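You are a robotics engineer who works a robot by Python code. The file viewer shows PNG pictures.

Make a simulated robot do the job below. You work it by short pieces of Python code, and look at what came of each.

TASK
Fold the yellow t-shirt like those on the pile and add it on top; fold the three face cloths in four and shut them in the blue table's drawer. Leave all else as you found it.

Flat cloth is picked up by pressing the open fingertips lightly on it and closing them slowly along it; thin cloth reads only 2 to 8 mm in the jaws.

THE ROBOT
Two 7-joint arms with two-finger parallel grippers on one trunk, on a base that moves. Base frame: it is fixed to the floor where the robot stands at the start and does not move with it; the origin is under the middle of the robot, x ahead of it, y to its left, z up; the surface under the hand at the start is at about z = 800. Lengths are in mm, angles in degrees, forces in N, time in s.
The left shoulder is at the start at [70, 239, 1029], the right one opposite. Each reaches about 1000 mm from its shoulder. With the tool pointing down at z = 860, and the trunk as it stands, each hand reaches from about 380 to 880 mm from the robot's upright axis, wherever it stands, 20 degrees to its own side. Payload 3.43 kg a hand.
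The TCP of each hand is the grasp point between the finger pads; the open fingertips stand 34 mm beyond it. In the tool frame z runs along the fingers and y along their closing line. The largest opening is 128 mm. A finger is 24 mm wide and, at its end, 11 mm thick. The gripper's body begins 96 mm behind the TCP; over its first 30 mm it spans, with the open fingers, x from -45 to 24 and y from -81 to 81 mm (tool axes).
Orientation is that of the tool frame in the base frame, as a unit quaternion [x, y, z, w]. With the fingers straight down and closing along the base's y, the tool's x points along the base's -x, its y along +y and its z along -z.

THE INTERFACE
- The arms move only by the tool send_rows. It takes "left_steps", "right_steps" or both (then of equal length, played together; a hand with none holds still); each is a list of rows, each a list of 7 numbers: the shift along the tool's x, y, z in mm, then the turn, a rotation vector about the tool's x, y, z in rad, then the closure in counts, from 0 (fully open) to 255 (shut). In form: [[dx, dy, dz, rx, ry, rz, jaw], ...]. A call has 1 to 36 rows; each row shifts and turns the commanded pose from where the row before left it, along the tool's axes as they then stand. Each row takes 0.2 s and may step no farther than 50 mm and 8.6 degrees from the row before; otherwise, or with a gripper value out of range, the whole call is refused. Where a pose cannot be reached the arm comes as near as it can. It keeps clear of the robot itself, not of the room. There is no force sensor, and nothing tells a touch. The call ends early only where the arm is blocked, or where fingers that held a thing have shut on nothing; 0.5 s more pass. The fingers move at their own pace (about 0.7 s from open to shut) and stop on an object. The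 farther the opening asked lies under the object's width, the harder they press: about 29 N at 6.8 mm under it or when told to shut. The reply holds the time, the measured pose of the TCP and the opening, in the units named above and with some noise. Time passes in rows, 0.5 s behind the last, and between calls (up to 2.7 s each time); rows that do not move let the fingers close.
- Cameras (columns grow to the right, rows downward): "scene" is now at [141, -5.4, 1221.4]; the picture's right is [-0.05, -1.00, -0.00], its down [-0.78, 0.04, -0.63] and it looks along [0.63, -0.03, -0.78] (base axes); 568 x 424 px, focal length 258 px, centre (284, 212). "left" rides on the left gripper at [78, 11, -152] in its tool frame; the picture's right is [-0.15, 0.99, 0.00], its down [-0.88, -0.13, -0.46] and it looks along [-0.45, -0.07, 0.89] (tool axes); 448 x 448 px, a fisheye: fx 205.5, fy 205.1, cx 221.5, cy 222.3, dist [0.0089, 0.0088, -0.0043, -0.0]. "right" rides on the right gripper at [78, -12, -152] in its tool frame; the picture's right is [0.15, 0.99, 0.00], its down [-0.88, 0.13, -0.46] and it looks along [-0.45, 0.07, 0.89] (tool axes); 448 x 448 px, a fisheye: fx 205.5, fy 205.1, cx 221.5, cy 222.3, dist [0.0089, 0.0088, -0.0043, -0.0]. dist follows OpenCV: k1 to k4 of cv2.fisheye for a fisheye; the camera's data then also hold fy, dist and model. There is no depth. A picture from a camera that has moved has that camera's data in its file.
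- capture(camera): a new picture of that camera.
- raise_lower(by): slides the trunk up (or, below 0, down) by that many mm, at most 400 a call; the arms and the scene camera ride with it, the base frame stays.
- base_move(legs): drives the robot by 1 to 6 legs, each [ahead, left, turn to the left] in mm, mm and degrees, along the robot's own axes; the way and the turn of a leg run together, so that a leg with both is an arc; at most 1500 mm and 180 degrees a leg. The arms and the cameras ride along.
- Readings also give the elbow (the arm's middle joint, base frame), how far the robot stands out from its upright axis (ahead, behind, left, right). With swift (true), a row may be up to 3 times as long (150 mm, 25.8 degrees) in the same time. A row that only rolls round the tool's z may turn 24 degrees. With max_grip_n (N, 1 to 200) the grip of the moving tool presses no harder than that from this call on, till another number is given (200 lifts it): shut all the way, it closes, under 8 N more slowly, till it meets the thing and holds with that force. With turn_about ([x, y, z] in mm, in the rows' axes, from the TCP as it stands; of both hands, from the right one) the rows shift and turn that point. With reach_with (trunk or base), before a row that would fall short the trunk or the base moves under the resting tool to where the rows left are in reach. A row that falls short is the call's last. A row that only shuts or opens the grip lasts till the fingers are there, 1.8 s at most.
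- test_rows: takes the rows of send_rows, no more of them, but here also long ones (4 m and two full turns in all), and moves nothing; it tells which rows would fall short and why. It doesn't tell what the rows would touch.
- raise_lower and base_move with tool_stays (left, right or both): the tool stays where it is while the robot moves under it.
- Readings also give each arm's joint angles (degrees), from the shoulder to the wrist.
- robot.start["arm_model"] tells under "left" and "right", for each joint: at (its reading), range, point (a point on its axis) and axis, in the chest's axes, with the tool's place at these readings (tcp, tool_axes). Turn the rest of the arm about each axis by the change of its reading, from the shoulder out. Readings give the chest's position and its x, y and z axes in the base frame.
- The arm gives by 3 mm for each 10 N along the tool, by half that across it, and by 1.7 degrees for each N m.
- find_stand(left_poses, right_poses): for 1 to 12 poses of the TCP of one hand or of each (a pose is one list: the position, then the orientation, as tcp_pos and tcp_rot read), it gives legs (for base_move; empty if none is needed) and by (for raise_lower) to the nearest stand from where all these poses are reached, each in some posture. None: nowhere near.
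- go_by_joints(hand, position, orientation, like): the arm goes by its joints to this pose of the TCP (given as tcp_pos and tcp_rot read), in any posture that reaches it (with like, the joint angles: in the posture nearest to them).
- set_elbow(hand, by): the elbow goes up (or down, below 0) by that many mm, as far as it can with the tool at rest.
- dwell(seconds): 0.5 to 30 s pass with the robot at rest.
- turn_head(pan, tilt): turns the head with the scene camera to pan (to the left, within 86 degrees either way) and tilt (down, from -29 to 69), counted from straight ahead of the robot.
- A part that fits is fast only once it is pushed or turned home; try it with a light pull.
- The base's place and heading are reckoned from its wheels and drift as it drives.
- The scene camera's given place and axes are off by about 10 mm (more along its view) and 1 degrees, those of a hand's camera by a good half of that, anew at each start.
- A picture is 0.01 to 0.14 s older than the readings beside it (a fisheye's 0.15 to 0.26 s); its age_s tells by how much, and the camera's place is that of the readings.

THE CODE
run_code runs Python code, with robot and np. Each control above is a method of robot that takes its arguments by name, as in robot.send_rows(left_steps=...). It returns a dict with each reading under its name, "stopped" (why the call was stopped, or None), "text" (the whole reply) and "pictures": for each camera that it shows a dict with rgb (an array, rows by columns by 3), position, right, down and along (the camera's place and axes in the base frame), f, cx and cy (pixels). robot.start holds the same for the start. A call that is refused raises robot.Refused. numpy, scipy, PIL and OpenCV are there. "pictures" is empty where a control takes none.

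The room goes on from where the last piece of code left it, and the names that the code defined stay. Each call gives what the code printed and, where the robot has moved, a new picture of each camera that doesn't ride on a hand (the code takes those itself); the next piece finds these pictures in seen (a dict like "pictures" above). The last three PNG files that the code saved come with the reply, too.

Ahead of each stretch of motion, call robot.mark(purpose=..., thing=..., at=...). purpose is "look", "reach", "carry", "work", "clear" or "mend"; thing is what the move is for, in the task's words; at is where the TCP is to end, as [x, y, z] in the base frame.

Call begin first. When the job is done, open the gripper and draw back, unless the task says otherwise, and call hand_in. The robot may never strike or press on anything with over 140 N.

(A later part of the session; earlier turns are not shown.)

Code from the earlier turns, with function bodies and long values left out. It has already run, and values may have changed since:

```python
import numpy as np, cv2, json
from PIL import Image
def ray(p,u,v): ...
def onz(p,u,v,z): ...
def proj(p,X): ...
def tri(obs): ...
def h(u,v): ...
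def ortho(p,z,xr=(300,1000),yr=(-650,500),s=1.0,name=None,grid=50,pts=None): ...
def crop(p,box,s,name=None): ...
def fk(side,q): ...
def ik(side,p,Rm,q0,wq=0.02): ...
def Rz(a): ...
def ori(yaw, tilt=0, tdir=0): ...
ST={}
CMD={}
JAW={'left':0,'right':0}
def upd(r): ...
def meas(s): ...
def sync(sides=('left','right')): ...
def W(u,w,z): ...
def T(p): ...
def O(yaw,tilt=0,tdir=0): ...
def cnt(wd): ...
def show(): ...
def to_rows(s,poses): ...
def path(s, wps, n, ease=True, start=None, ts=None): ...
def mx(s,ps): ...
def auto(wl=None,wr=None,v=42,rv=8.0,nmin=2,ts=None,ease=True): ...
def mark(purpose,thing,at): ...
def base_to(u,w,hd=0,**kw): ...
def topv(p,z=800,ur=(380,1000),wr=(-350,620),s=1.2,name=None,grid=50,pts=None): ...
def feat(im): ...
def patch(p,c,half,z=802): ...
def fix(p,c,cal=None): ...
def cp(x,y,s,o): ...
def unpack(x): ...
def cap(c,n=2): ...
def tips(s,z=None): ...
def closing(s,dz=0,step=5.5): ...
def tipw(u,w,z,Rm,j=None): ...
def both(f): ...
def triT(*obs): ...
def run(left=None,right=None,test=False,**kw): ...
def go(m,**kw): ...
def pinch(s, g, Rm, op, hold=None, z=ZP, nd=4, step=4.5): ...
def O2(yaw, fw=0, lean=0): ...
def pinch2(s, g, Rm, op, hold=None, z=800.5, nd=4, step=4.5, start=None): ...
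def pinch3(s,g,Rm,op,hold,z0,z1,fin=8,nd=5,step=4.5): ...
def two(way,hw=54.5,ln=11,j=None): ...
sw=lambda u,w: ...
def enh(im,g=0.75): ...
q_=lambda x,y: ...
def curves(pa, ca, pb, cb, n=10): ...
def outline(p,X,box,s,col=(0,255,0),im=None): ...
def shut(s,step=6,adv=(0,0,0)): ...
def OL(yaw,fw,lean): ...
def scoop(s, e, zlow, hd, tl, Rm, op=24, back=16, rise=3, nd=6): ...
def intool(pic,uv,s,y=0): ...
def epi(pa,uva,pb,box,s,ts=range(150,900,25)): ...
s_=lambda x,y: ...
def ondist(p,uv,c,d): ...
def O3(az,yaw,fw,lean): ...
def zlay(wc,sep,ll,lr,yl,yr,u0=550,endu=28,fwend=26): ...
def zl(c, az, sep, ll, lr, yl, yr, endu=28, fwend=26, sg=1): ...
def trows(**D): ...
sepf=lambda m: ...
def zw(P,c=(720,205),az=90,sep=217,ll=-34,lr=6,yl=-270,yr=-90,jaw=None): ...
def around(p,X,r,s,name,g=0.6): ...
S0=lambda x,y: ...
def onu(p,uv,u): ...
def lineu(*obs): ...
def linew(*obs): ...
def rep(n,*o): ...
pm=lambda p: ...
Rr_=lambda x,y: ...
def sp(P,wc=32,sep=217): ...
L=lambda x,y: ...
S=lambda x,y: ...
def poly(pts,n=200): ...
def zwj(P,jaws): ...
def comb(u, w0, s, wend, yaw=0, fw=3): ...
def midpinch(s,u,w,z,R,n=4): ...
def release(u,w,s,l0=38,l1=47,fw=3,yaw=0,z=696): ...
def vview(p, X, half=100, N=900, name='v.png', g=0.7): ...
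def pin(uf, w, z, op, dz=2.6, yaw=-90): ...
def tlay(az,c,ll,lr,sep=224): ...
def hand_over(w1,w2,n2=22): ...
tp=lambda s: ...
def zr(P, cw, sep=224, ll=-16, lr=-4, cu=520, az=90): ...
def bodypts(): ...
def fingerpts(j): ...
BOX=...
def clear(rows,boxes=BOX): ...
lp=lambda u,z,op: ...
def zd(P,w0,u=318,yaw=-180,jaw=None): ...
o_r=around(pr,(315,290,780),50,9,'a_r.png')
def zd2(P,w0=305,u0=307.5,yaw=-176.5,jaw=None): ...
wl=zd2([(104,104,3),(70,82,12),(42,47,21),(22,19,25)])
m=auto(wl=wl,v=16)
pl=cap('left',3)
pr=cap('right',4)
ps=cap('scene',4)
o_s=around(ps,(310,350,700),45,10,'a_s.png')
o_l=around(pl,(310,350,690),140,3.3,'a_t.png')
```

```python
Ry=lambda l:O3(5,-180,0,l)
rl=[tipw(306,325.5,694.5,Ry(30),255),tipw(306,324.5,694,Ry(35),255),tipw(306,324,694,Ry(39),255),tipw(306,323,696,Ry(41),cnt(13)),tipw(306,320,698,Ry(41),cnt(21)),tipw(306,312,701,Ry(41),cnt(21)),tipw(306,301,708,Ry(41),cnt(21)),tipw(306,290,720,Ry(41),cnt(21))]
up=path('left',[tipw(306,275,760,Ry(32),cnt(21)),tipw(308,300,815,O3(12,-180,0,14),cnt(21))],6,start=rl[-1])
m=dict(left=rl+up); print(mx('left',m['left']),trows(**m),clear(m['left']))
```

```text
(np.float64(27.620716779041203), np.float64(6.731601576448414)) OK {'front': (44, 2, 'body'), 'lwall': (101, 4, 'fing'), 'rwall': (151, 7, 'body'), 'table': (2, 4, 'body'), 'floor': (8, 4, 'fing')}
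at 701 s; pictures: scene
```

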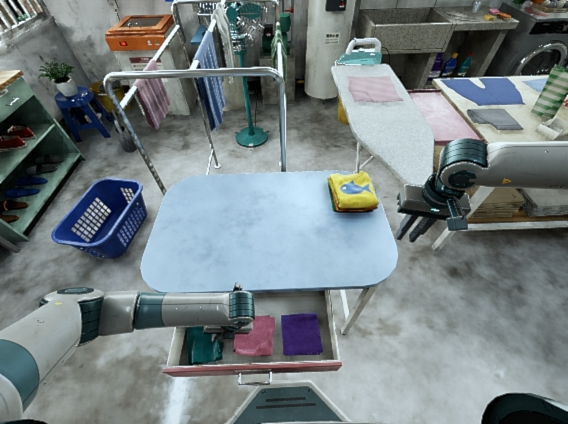

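```python
Ry=lambda l,f=7:O3(4,-180,f,l)
rl=[tipw(306,325.5,695,Ry(29,2),255),tipw(306,324.5,694.5,Ry(34,5),255),tipw(306,324,694.5,Ry(38),255),tipw(306,323,696.5,Ry(39),cnt(13)),tipw(306,320,698.5,Ry(39),cnt(21)),tipw(305,312,702,Ry(39),cnt(21)),tipw(304,301,709,Ry(39),cnt(21)),tipw(303,290,721,Ry(39),cnt(21))]
up=path('left',[tipw(300,278,760,Ry(30),cnt(21)),tipw(298,300,812,O3(14,-180,8,12),cnt(21))],6,start=rl[-1])
m=dict(left=rl+up); cl=clear(m['left']); print(mx('left',m['left']),trows(**m),cl)
assert cl['table'][0]>=15
mark('clear','teal face cloth',up[-1][0])
go(m)
pl=cap('left',4);pr=cap('right',4);ps=cap('scene',4)
topv(pl,683,(200,440),(220,480),3.4,'a_l.png')
o_s=around(ps,(310,350,700),45,10,'a_s.png')
o_l=around(pl,(305,360,690),70,6.5,'a_t.png')
```

```text
(np.float64(26.709787262135322), np.float64(6.759812803925012)) OK {'front': (32, 2, 'body'), 'lwall': (101, 4, 'fing'), 'rwall': (155, 7, 'body'), 'table': (23, 3, 'body'), 'floor': (8, 4, 'fing')}
at 704 s; pictures: scene, a_l.png, a_s.png, a_t.png
```

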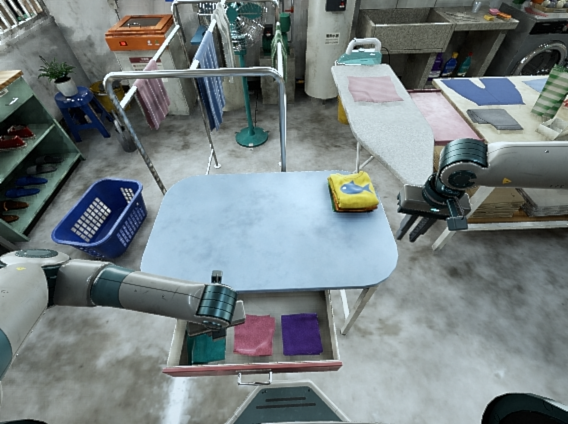

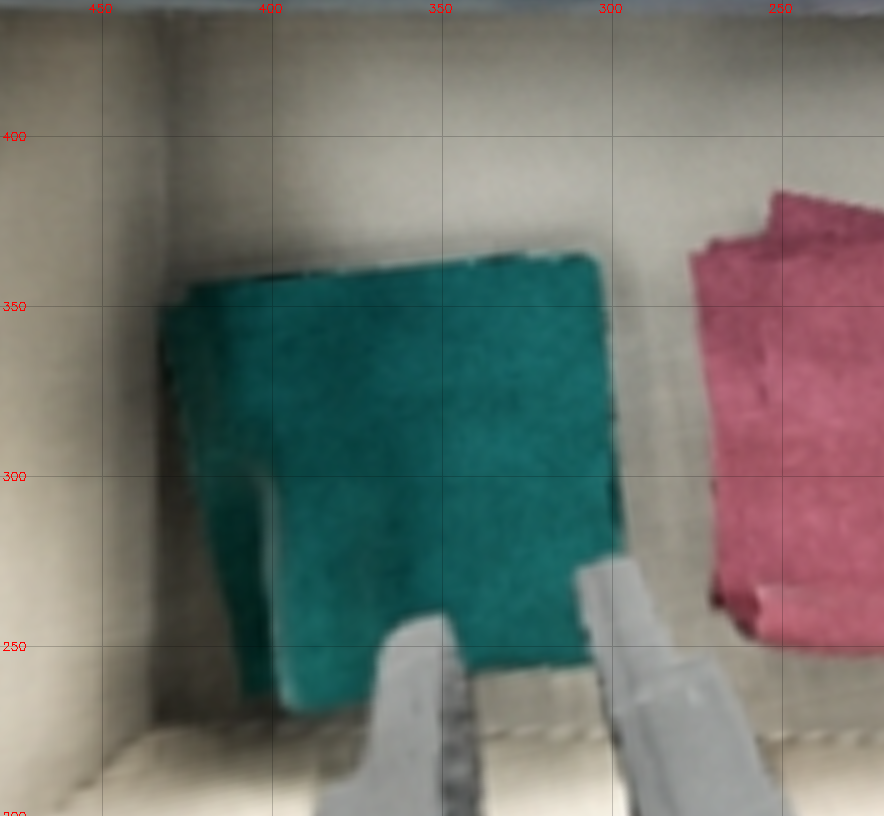

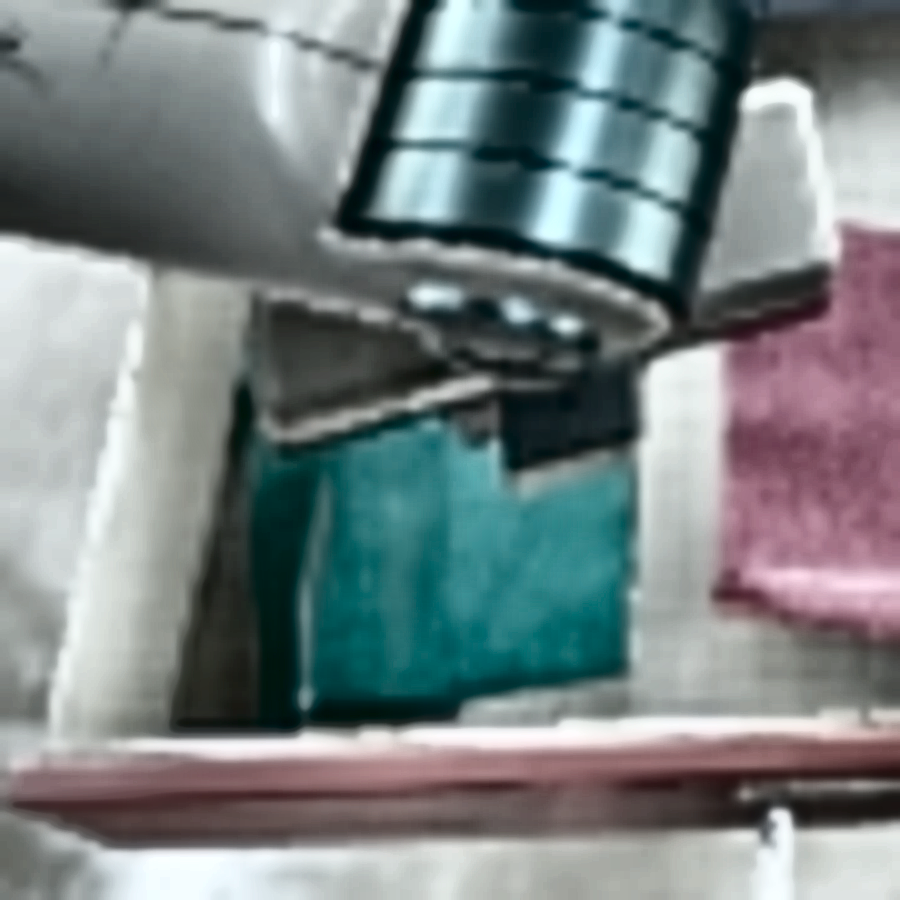

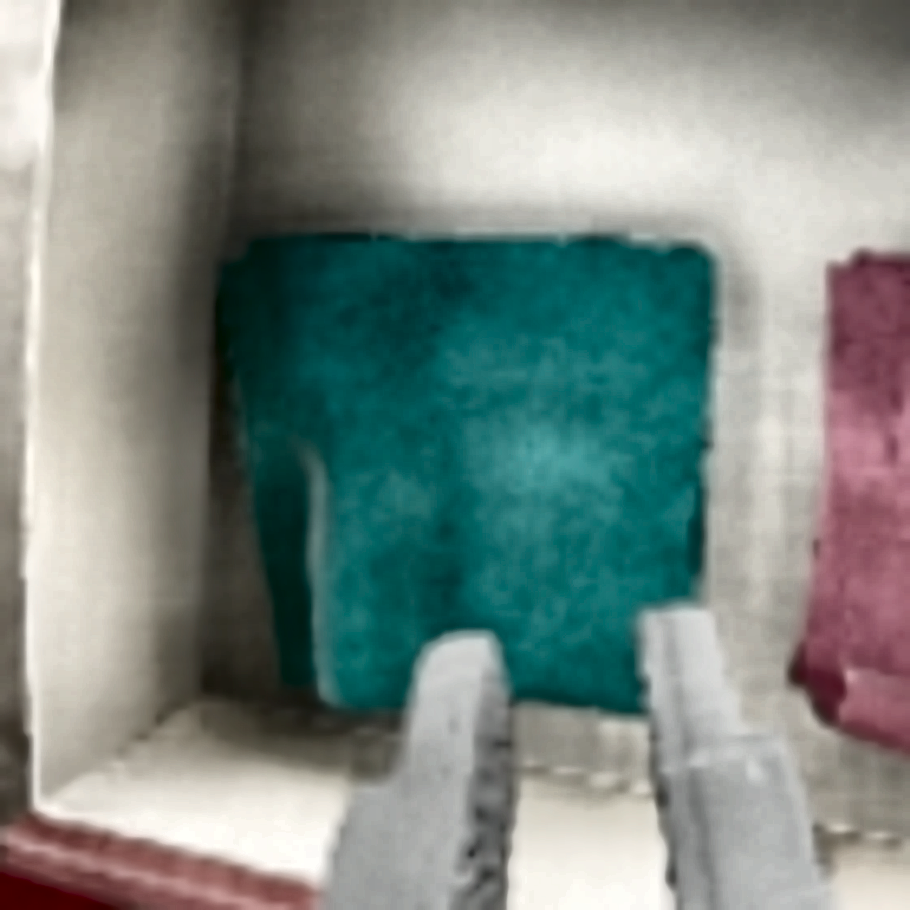

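```python
print('pleat',triT((pl,cp(335,700,6.5,o_l)),(ps,cp(305,712,10,o_s))),'corner',triT((pl,cp(283,682,6.5,o_l)),(ps,cp(260,722,10,o_s))))
o_s2=around(ps,(185,195,705),25,18,'a_s.png')
o_r2=around(pr,(185,195,705),35,13,'a_r.png')
Rh=O2(-90,55,-22); zh=T(Rh[:,2]); H=np.array([189,197,702.])
wl=[tipw(265,280,835,O2(-135,22,0),cnt(22)),tipw(185,225,812,O2(-98,48,-14),cnt(22)),tipw(*(H-55*zh),Rh,cnt(22))]
m=auto(wl=wl,v=40); ins=path('left',[tipw(*H,Rh)],5,start=m['left'][-1]); push=path('left',[tipw(*(H+[236,0,0]),Rh)],14,start=ins[-1])
print(len(m['left']),trows(left=m['left']+ins+push),clear(m['left']+ins),zh)
```

```text
pleat (array([240., 387., 700.]), [1.1, 1.1]) corner (array([240., 403., 693.]), [0.2, 0.2])
16 OK {'front': (0, 19, 'fing'), 'lwall': (129, 0, 'fing'), 'rwall': (229, 20, 'fing'), 'table': (105, 0, 'fing'), 'floor': (38, 20, 'fing')} [ 0.75950455 -0.37460659 -0.53181081]
at 704 s; pictures: scene, a_s.png, a_r.png
```

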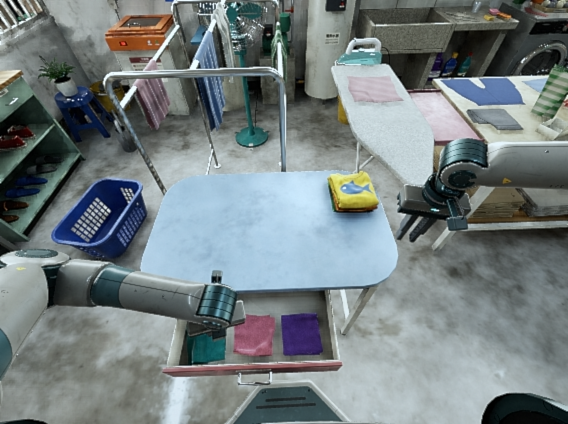

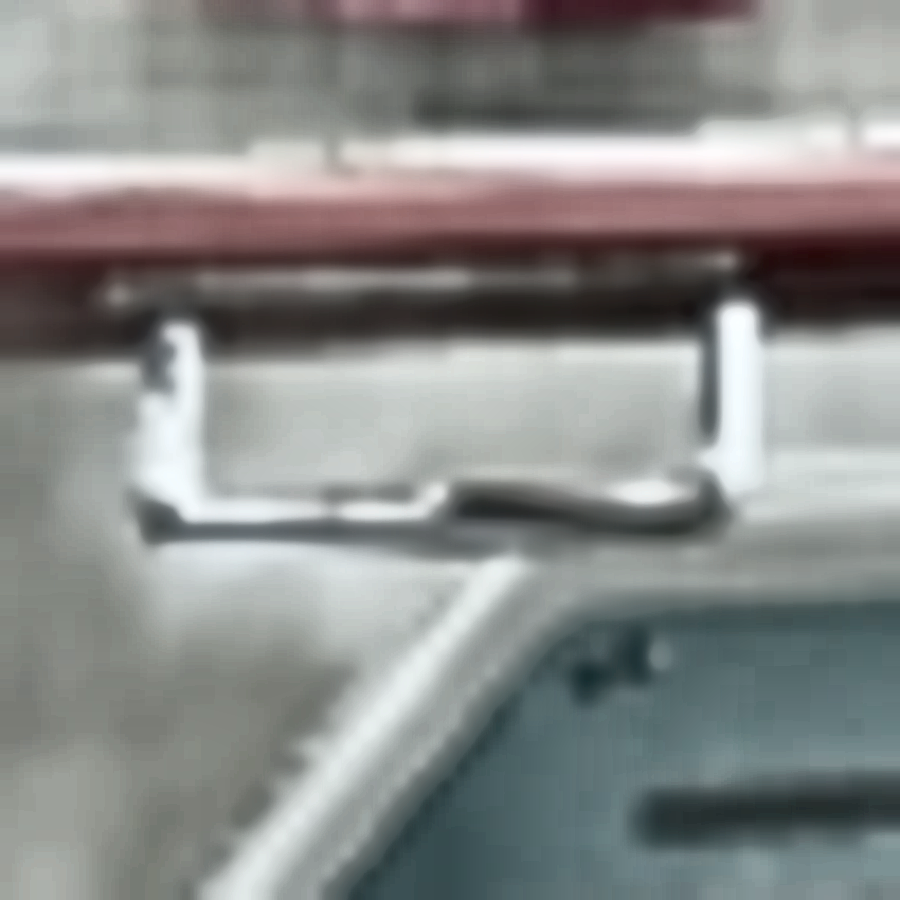

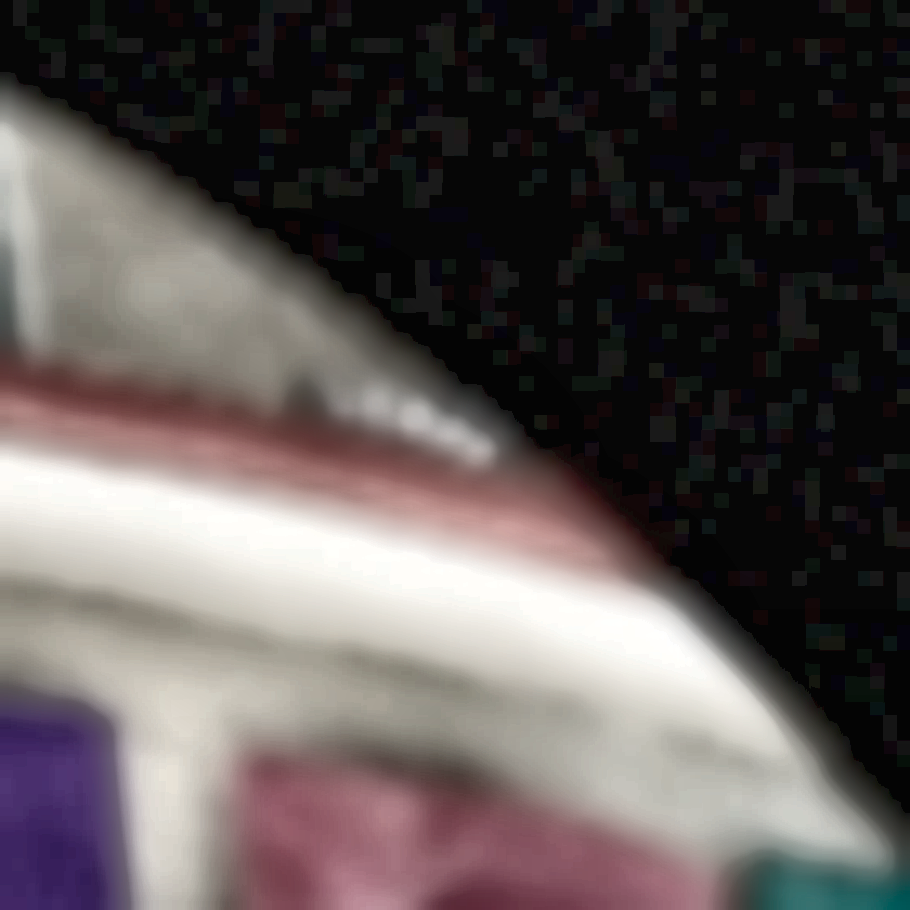

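```python
print([T(onz(ps,*cp(x_,y_,18,o_s2),705)).round() for x_,y_ in[(165,518),(735,500),(175,325),(738,303)]])
H=np.array([188,196,702.])
wl=[tipw(262,280,838,O2(-135,22,0),cnt(22)),tipw(178,228,812,O2(-98,48,-14),cnt(22)),tipw(*(H-55*zh),Rh,cnt(22))]
m=auto(wl=wl,v=40); print(clear(m['left']))
mark('reach',"handle of the blue table's drawer",tipw(*H,Rh)[0])
go(m)
pl=cap('left',3);ps=cap('scene',6)
o_l=around(pl,(180,196,705),100,4.6,'a_l.png')
topv(ps,683,(190,440),(-70,470),1.8,'a_s.png')
vview(ps,(790,-195,850),150,name='a_t.png')
```

```text
[array([181., 243., 705.]), array([178., 151., 705.]), array([207., 243., 705.]), array([206., 151., 705.])]
{'front': (28, 13, 'fing'), 'lwall': (129, 0, 'fing'), 'rwall': (254, 14, 'fing'), 'table': (105, 0, 'fing'), 'floor': (90, 15, 'fing')}
at 708 s; pictures: scene, a_l.png, a_s.png, a_t.png
```

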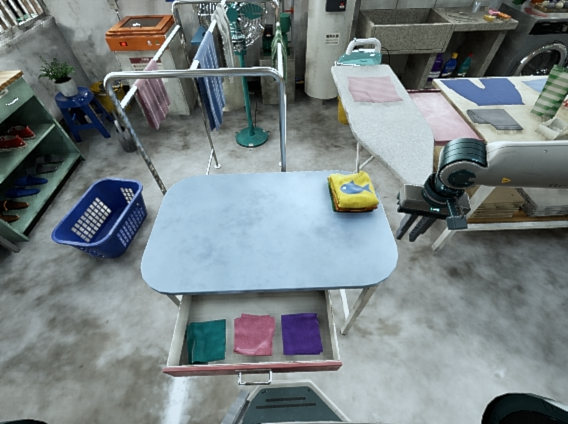

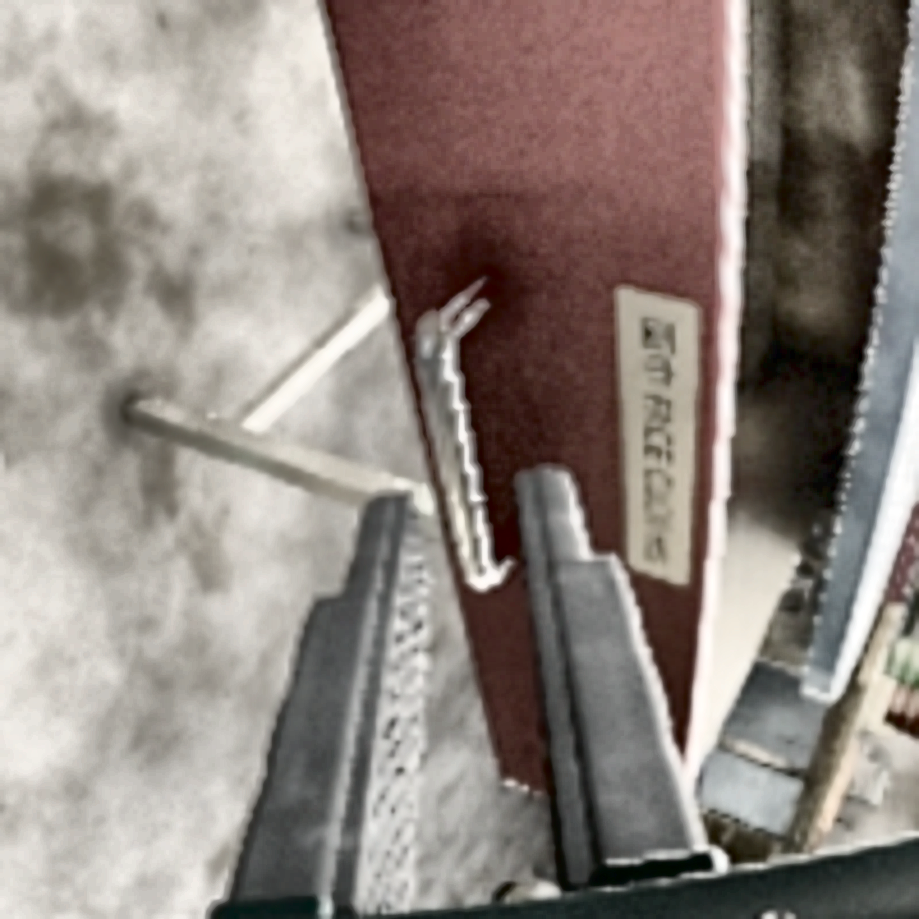

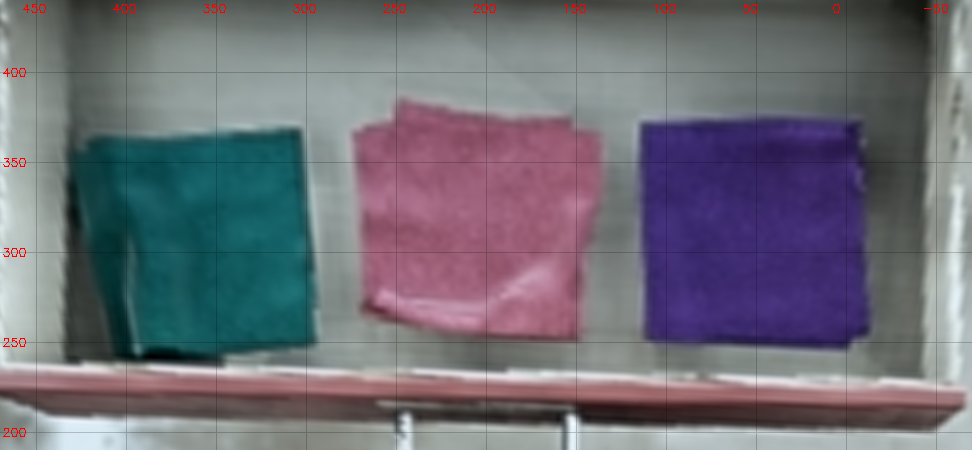

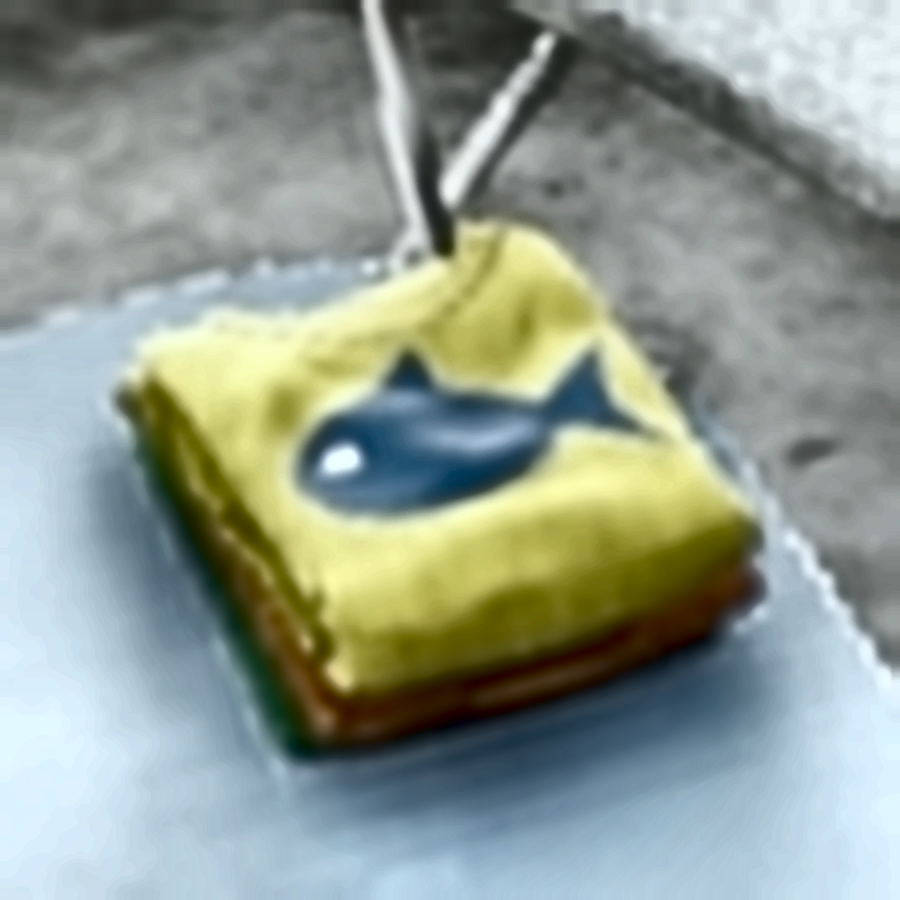

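```python
A,e1=triT((pl,cp(437,330,4.6,o_l)),(ps,cp(165,518,18,o_s2))); B,e2=triT((pl,cp(483,580,4.6,o_l)),(ps,cp(735,500,18,o_s2))); print(A,e1,B,e2)
bar=(A+B)/2; H=bar+10*zh; print(bar,H)
assert np.linalg.norm(H-[187,193,701])<9
ins=path('left',[tipw(*H,Rh,cnt(22))],6)
go(dict(left=ins+[(ins[-1][0],Rh,cnt(12)),(ins[-1][0],Rh,255),(ins[-1][0],Rh,255)]))
print(ST['left_width'],np.mean(tips('left'),0),H)
pl=cap('left',3); o_l=around(pl,bar,100,4.6,'a_l.png')
```

```text
[179. 242. 706.] [0.4, 0.4] [177. 151. 705.] [0.5, 0.5]
[178.  196.5 705.5] [185.5950455  192.75393407 700.18189189]
7.7 [185.34682095 193.8522501  701.52524738] [185.5950455  192.75393407 700.18189189]
at 710 s; pictures: scene, a_l.png
```

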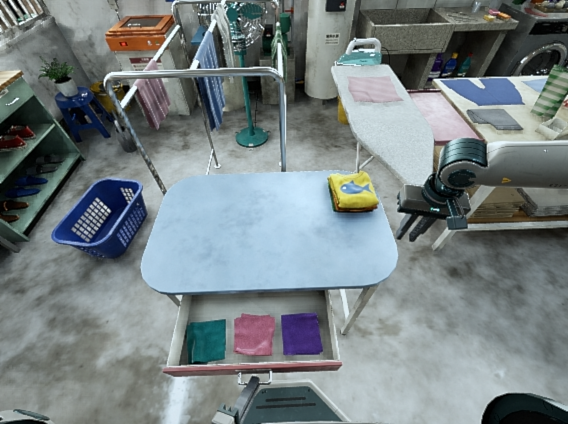

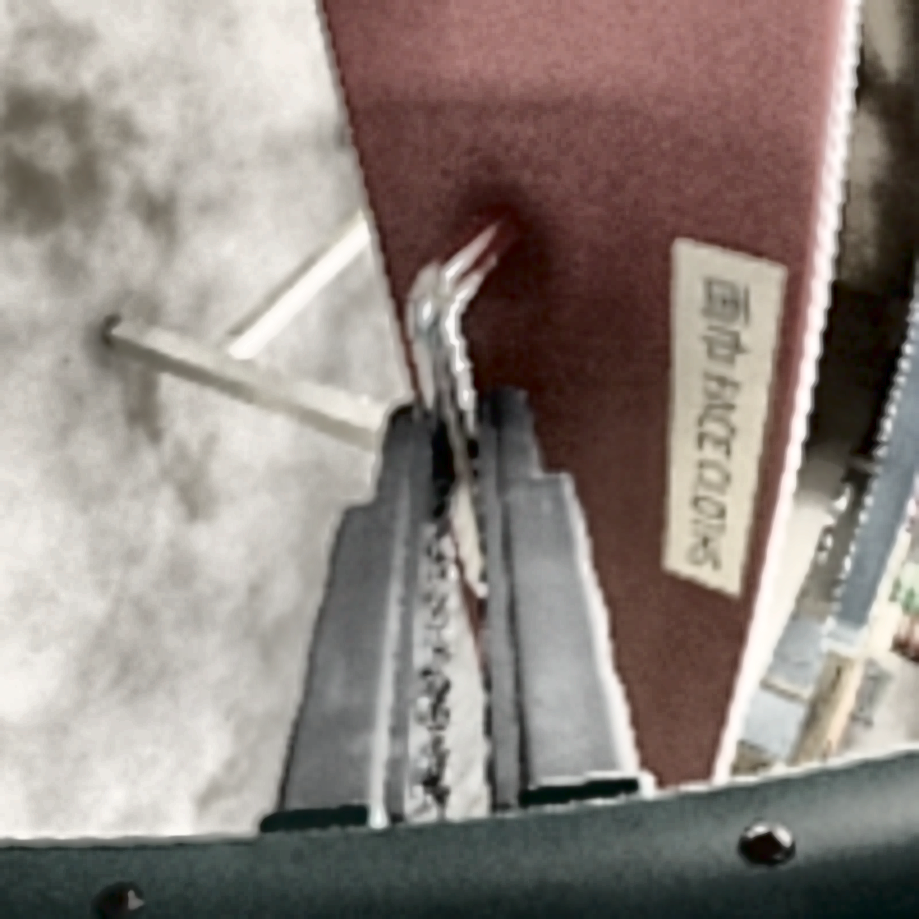

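```python
print(ST['clock'], ST['left_width'], JAW, np.mean(tips('left'),0), T(CMD['left'][0]+34*CMD['left'][1][:,2]))
H0=np.array([185.5,193.3,700.8])
push=path('left',[tipw(*(H0+[222,-3.7,0]),Rh,255)],20)
print(mx('left',push),trows(left=push),clear(push,dict(table=BOX['table'])))
print(clear([tipw(*(H0+[240,-4,0]),Rh,255)],dict(table=BOX['table'])))
```

```text
710.2 7.7 {'left': 255, 'right': 215} [185.34682095 193.8522501  701.52524738] [185.5950455  192.75393407 700.18189189]
(np.float64(12.676983158252352), np.float64(7.222873349022885e-15)) OK {'table': (47, 19, 'fing')}
{'table': (35, 0, 'fing')}
at 710 s; pictures: scene
```

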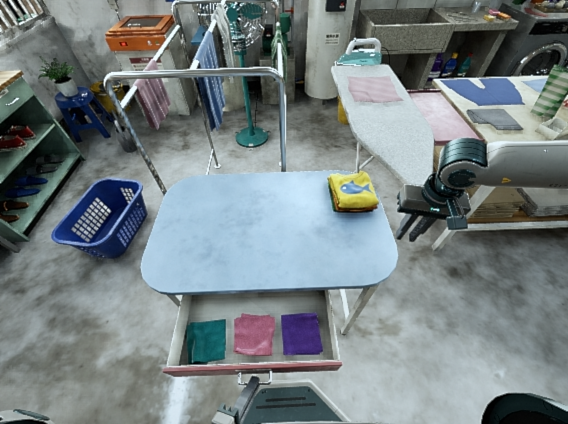

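```python
push=path('left',[tipw(*(H0+[229,-3.8,0]),Rh,255)],20)
mark('work',"shut the blue table's drawer",tipw(*(H0+[232,-3.8,0]),Rh)[0])
go(dict(left=push))
tm=np.mean(tips('left'),0); print(ST['left_width'],tm.round(1),'lag',(tp('left')-tm).round(1) if callable(tp) else '')
pl=cap('left',3); ps=cap('scene',4)
o_l=around(pl,(410,193,705),130,3.6,'a_l.png'); around(ps,(420,193,740),100,4.6,'a_s.png')
```

```text
7.7 [412.5 191.3 701.5] lag [ 2.  -1.8 -0.7]
at 715 s; pictures: scene, a_l.png, a_s.png
```

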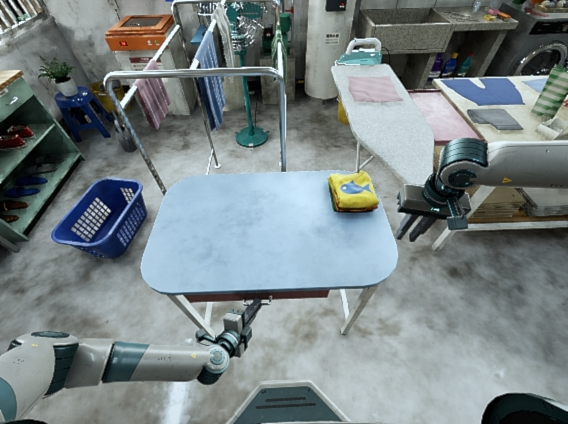

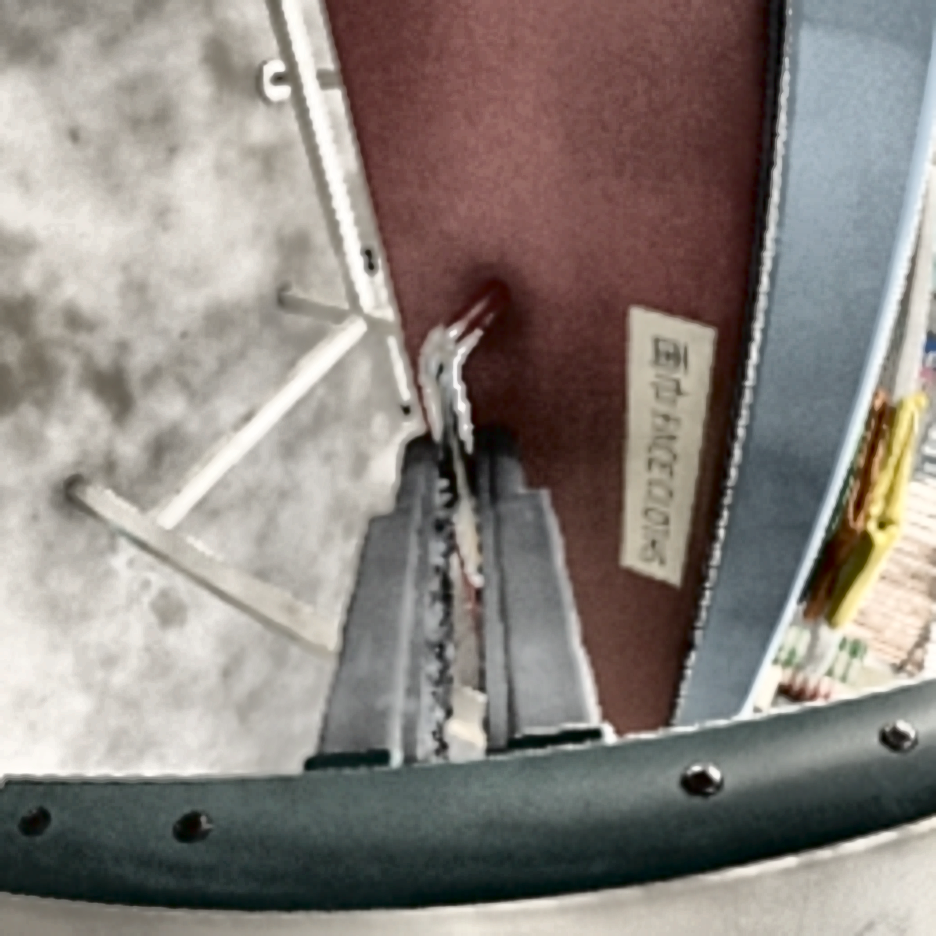

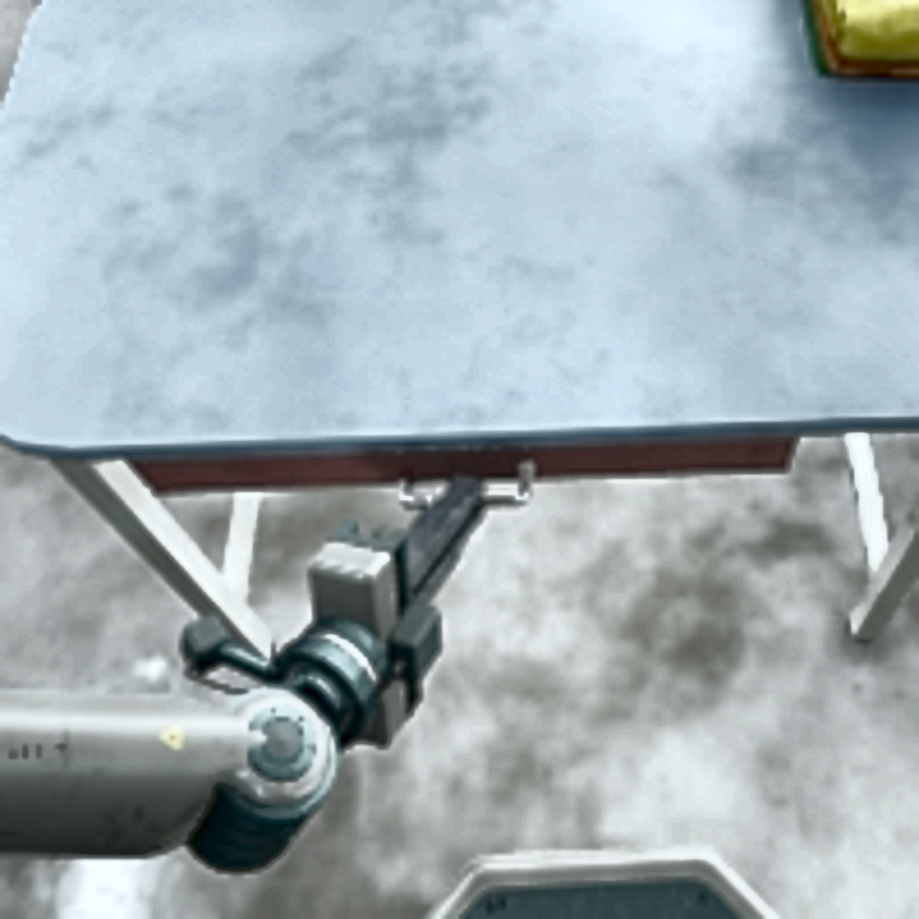

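```python
for d in(237,):
    go(dict(left=path('left',[tipw(*(H0+[d,-3.5,0.4]),Rh,255)],4)))
    tm=np.mean(tips('left'),0); print(d,ST['left_width'],tm.round(1),'travel',round(tm[0]-185.35,1),'lag',(tp('left')-tm).round(1))
```

```text
237 7.7 [416.6 191.3 701.5] travel 231.2 lag [ 5.9 -1.5 -0.3]
at 716 s; pictures: scene
```

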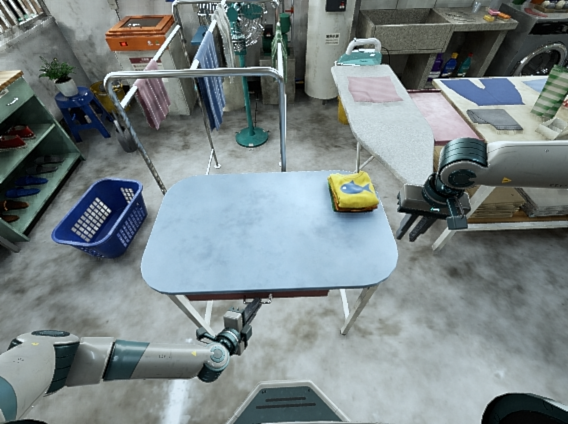

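```python
E=np.array([417.6,191.0,701.4])
rows=[tipw(*(E+[2,0,0]),Rh,255),tipw(*E,Rh,255),tipw(*(E-[0.6,0,0]),Rh,cnt(14)),tipw(*(E-[0.6,0,0]),Rh,cnt(22)),tipw(*(E-[0.6,0,0]),Rh,cnt(22))]
out=path('left',[tipw(*(E-40*zh),Rh,cnt(22)),tipw(*(E-90*zh),Rh,cnt(45)),tipw(290,290,800,O2(-90,48,-20),cnt(80))],12,start=rows[-1])
L_=rows+out
pr_,Rr0=CMD['right']; j0=JAW['right']
R_=[(pr_,Rr0,int(round(j0+(cnt(80)-j0)*min(1,max(0,(i-7)/8))))) for i in range(len(L_))]
m=dict(left=L_,right=R_); print(mx('left',L_),trows(**m),clear(L_,dict(table=BOX['table'])))
mark('clear',"handle of the blue table's drawer",L_[-1][0])
go(m); print(ST['left_width'],ST['right_width'],np.mean(tips('left'),0).round())
pl=cap('left',3); ps=cap('scene',6)
o_l=around(pl,(420,193,720),150,3,'a_l.png'); o_s=around(ps,(410,196,705),25,18,'a_s.png')
Image.fromarray(np.asarray(ps['rgb']).astype(np.uint8)).resize((1136,848),Image.LANCZOS).save('a_t.png')
```

```text
(np.float64(20.311096938742885), np.float64(1.4412652533812098)) OK {'table': (30, 4, 'fing')}
78.6 80.2 [290. 290. 801.]
at 721 s; pictures: scene, a_l.png, a_s.png, a_t.png
```

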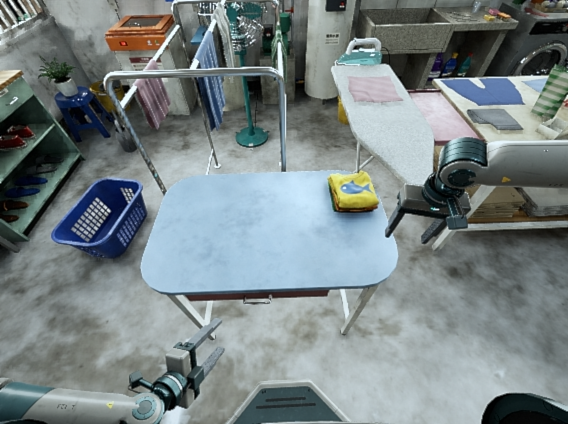

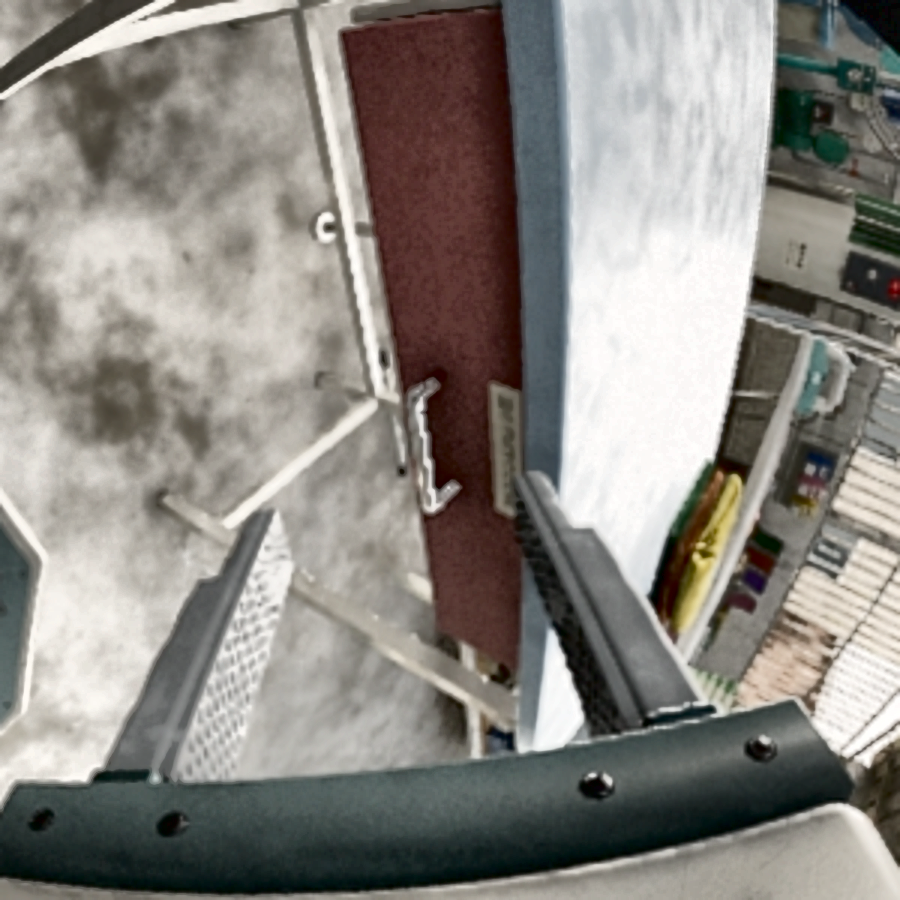

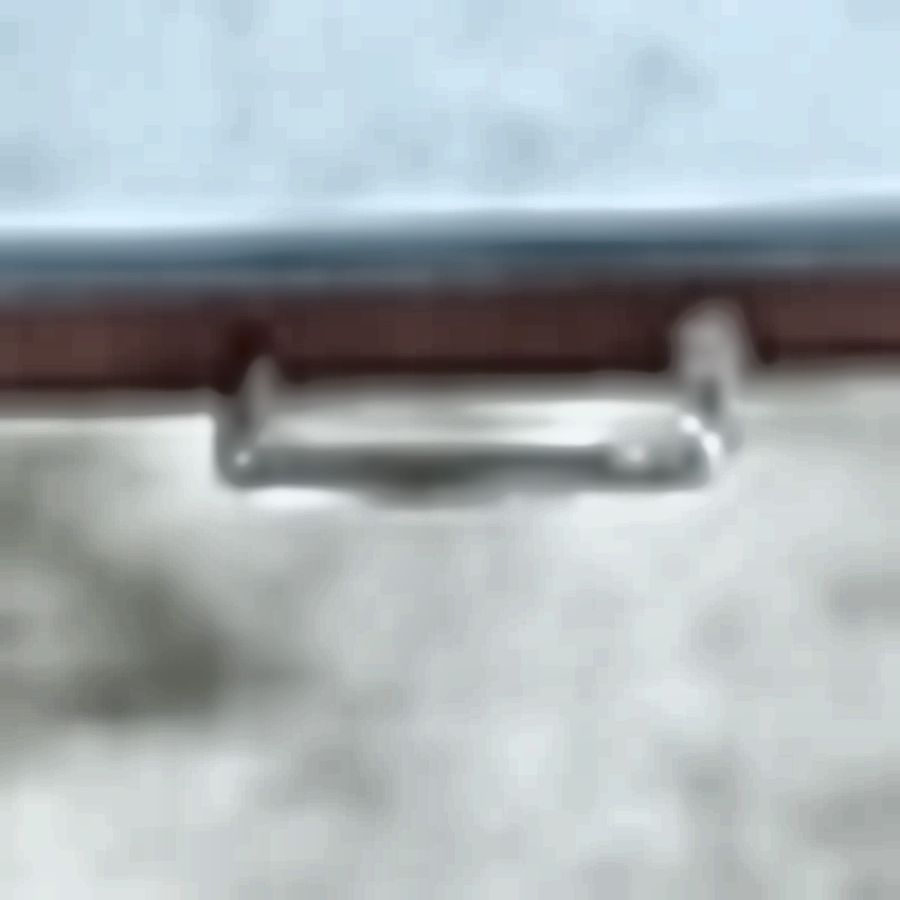

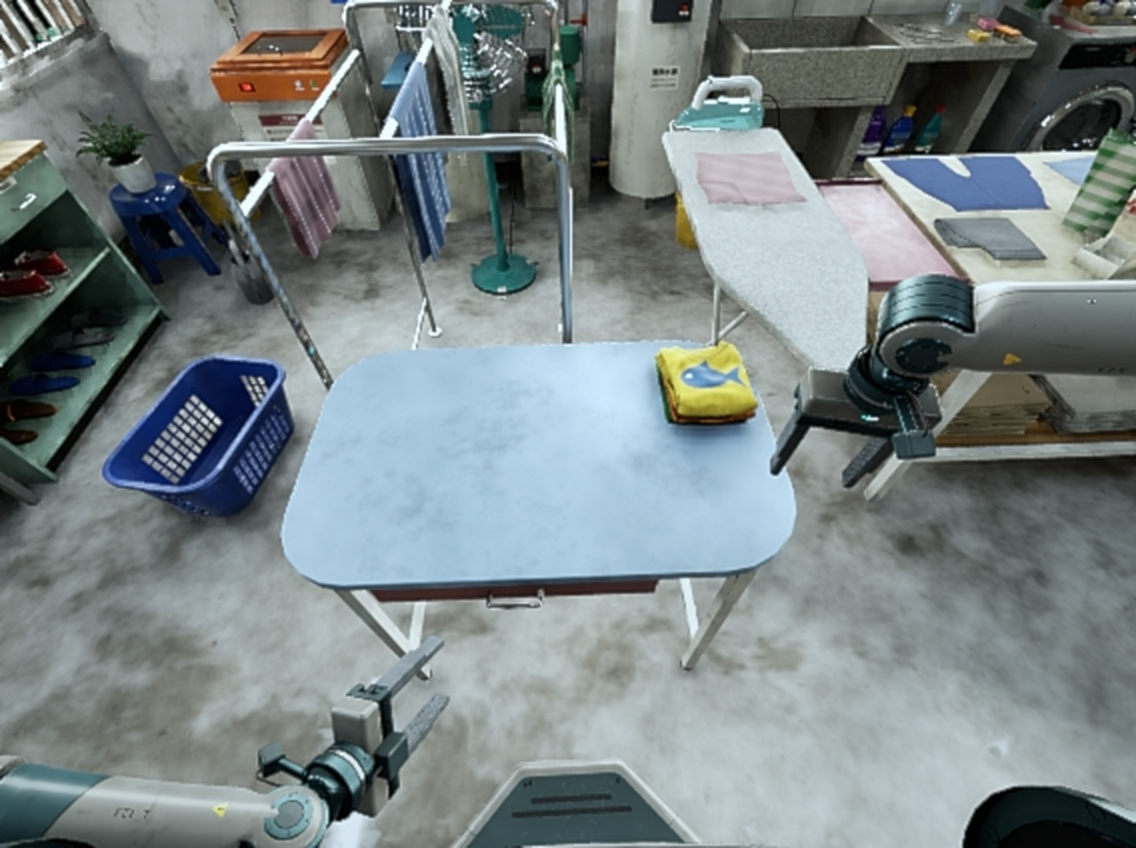

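```python
print(triT((pl,cp(417,398,3,o_l)),(ps,cp(238,465,18,o_s))),triT((pl,cp(430,508,3,o_l)),(ps,cp(705,455,18,o_s))))
```

```text
(array([411., 238., 709.]), [1.5, 1.5]) (array([408., 150., 707.]), [1.3, 1.3])
at 721 s; pictures: none, as the robot has not moved
```

Request:
hand_in()

```text
Handed in.
```

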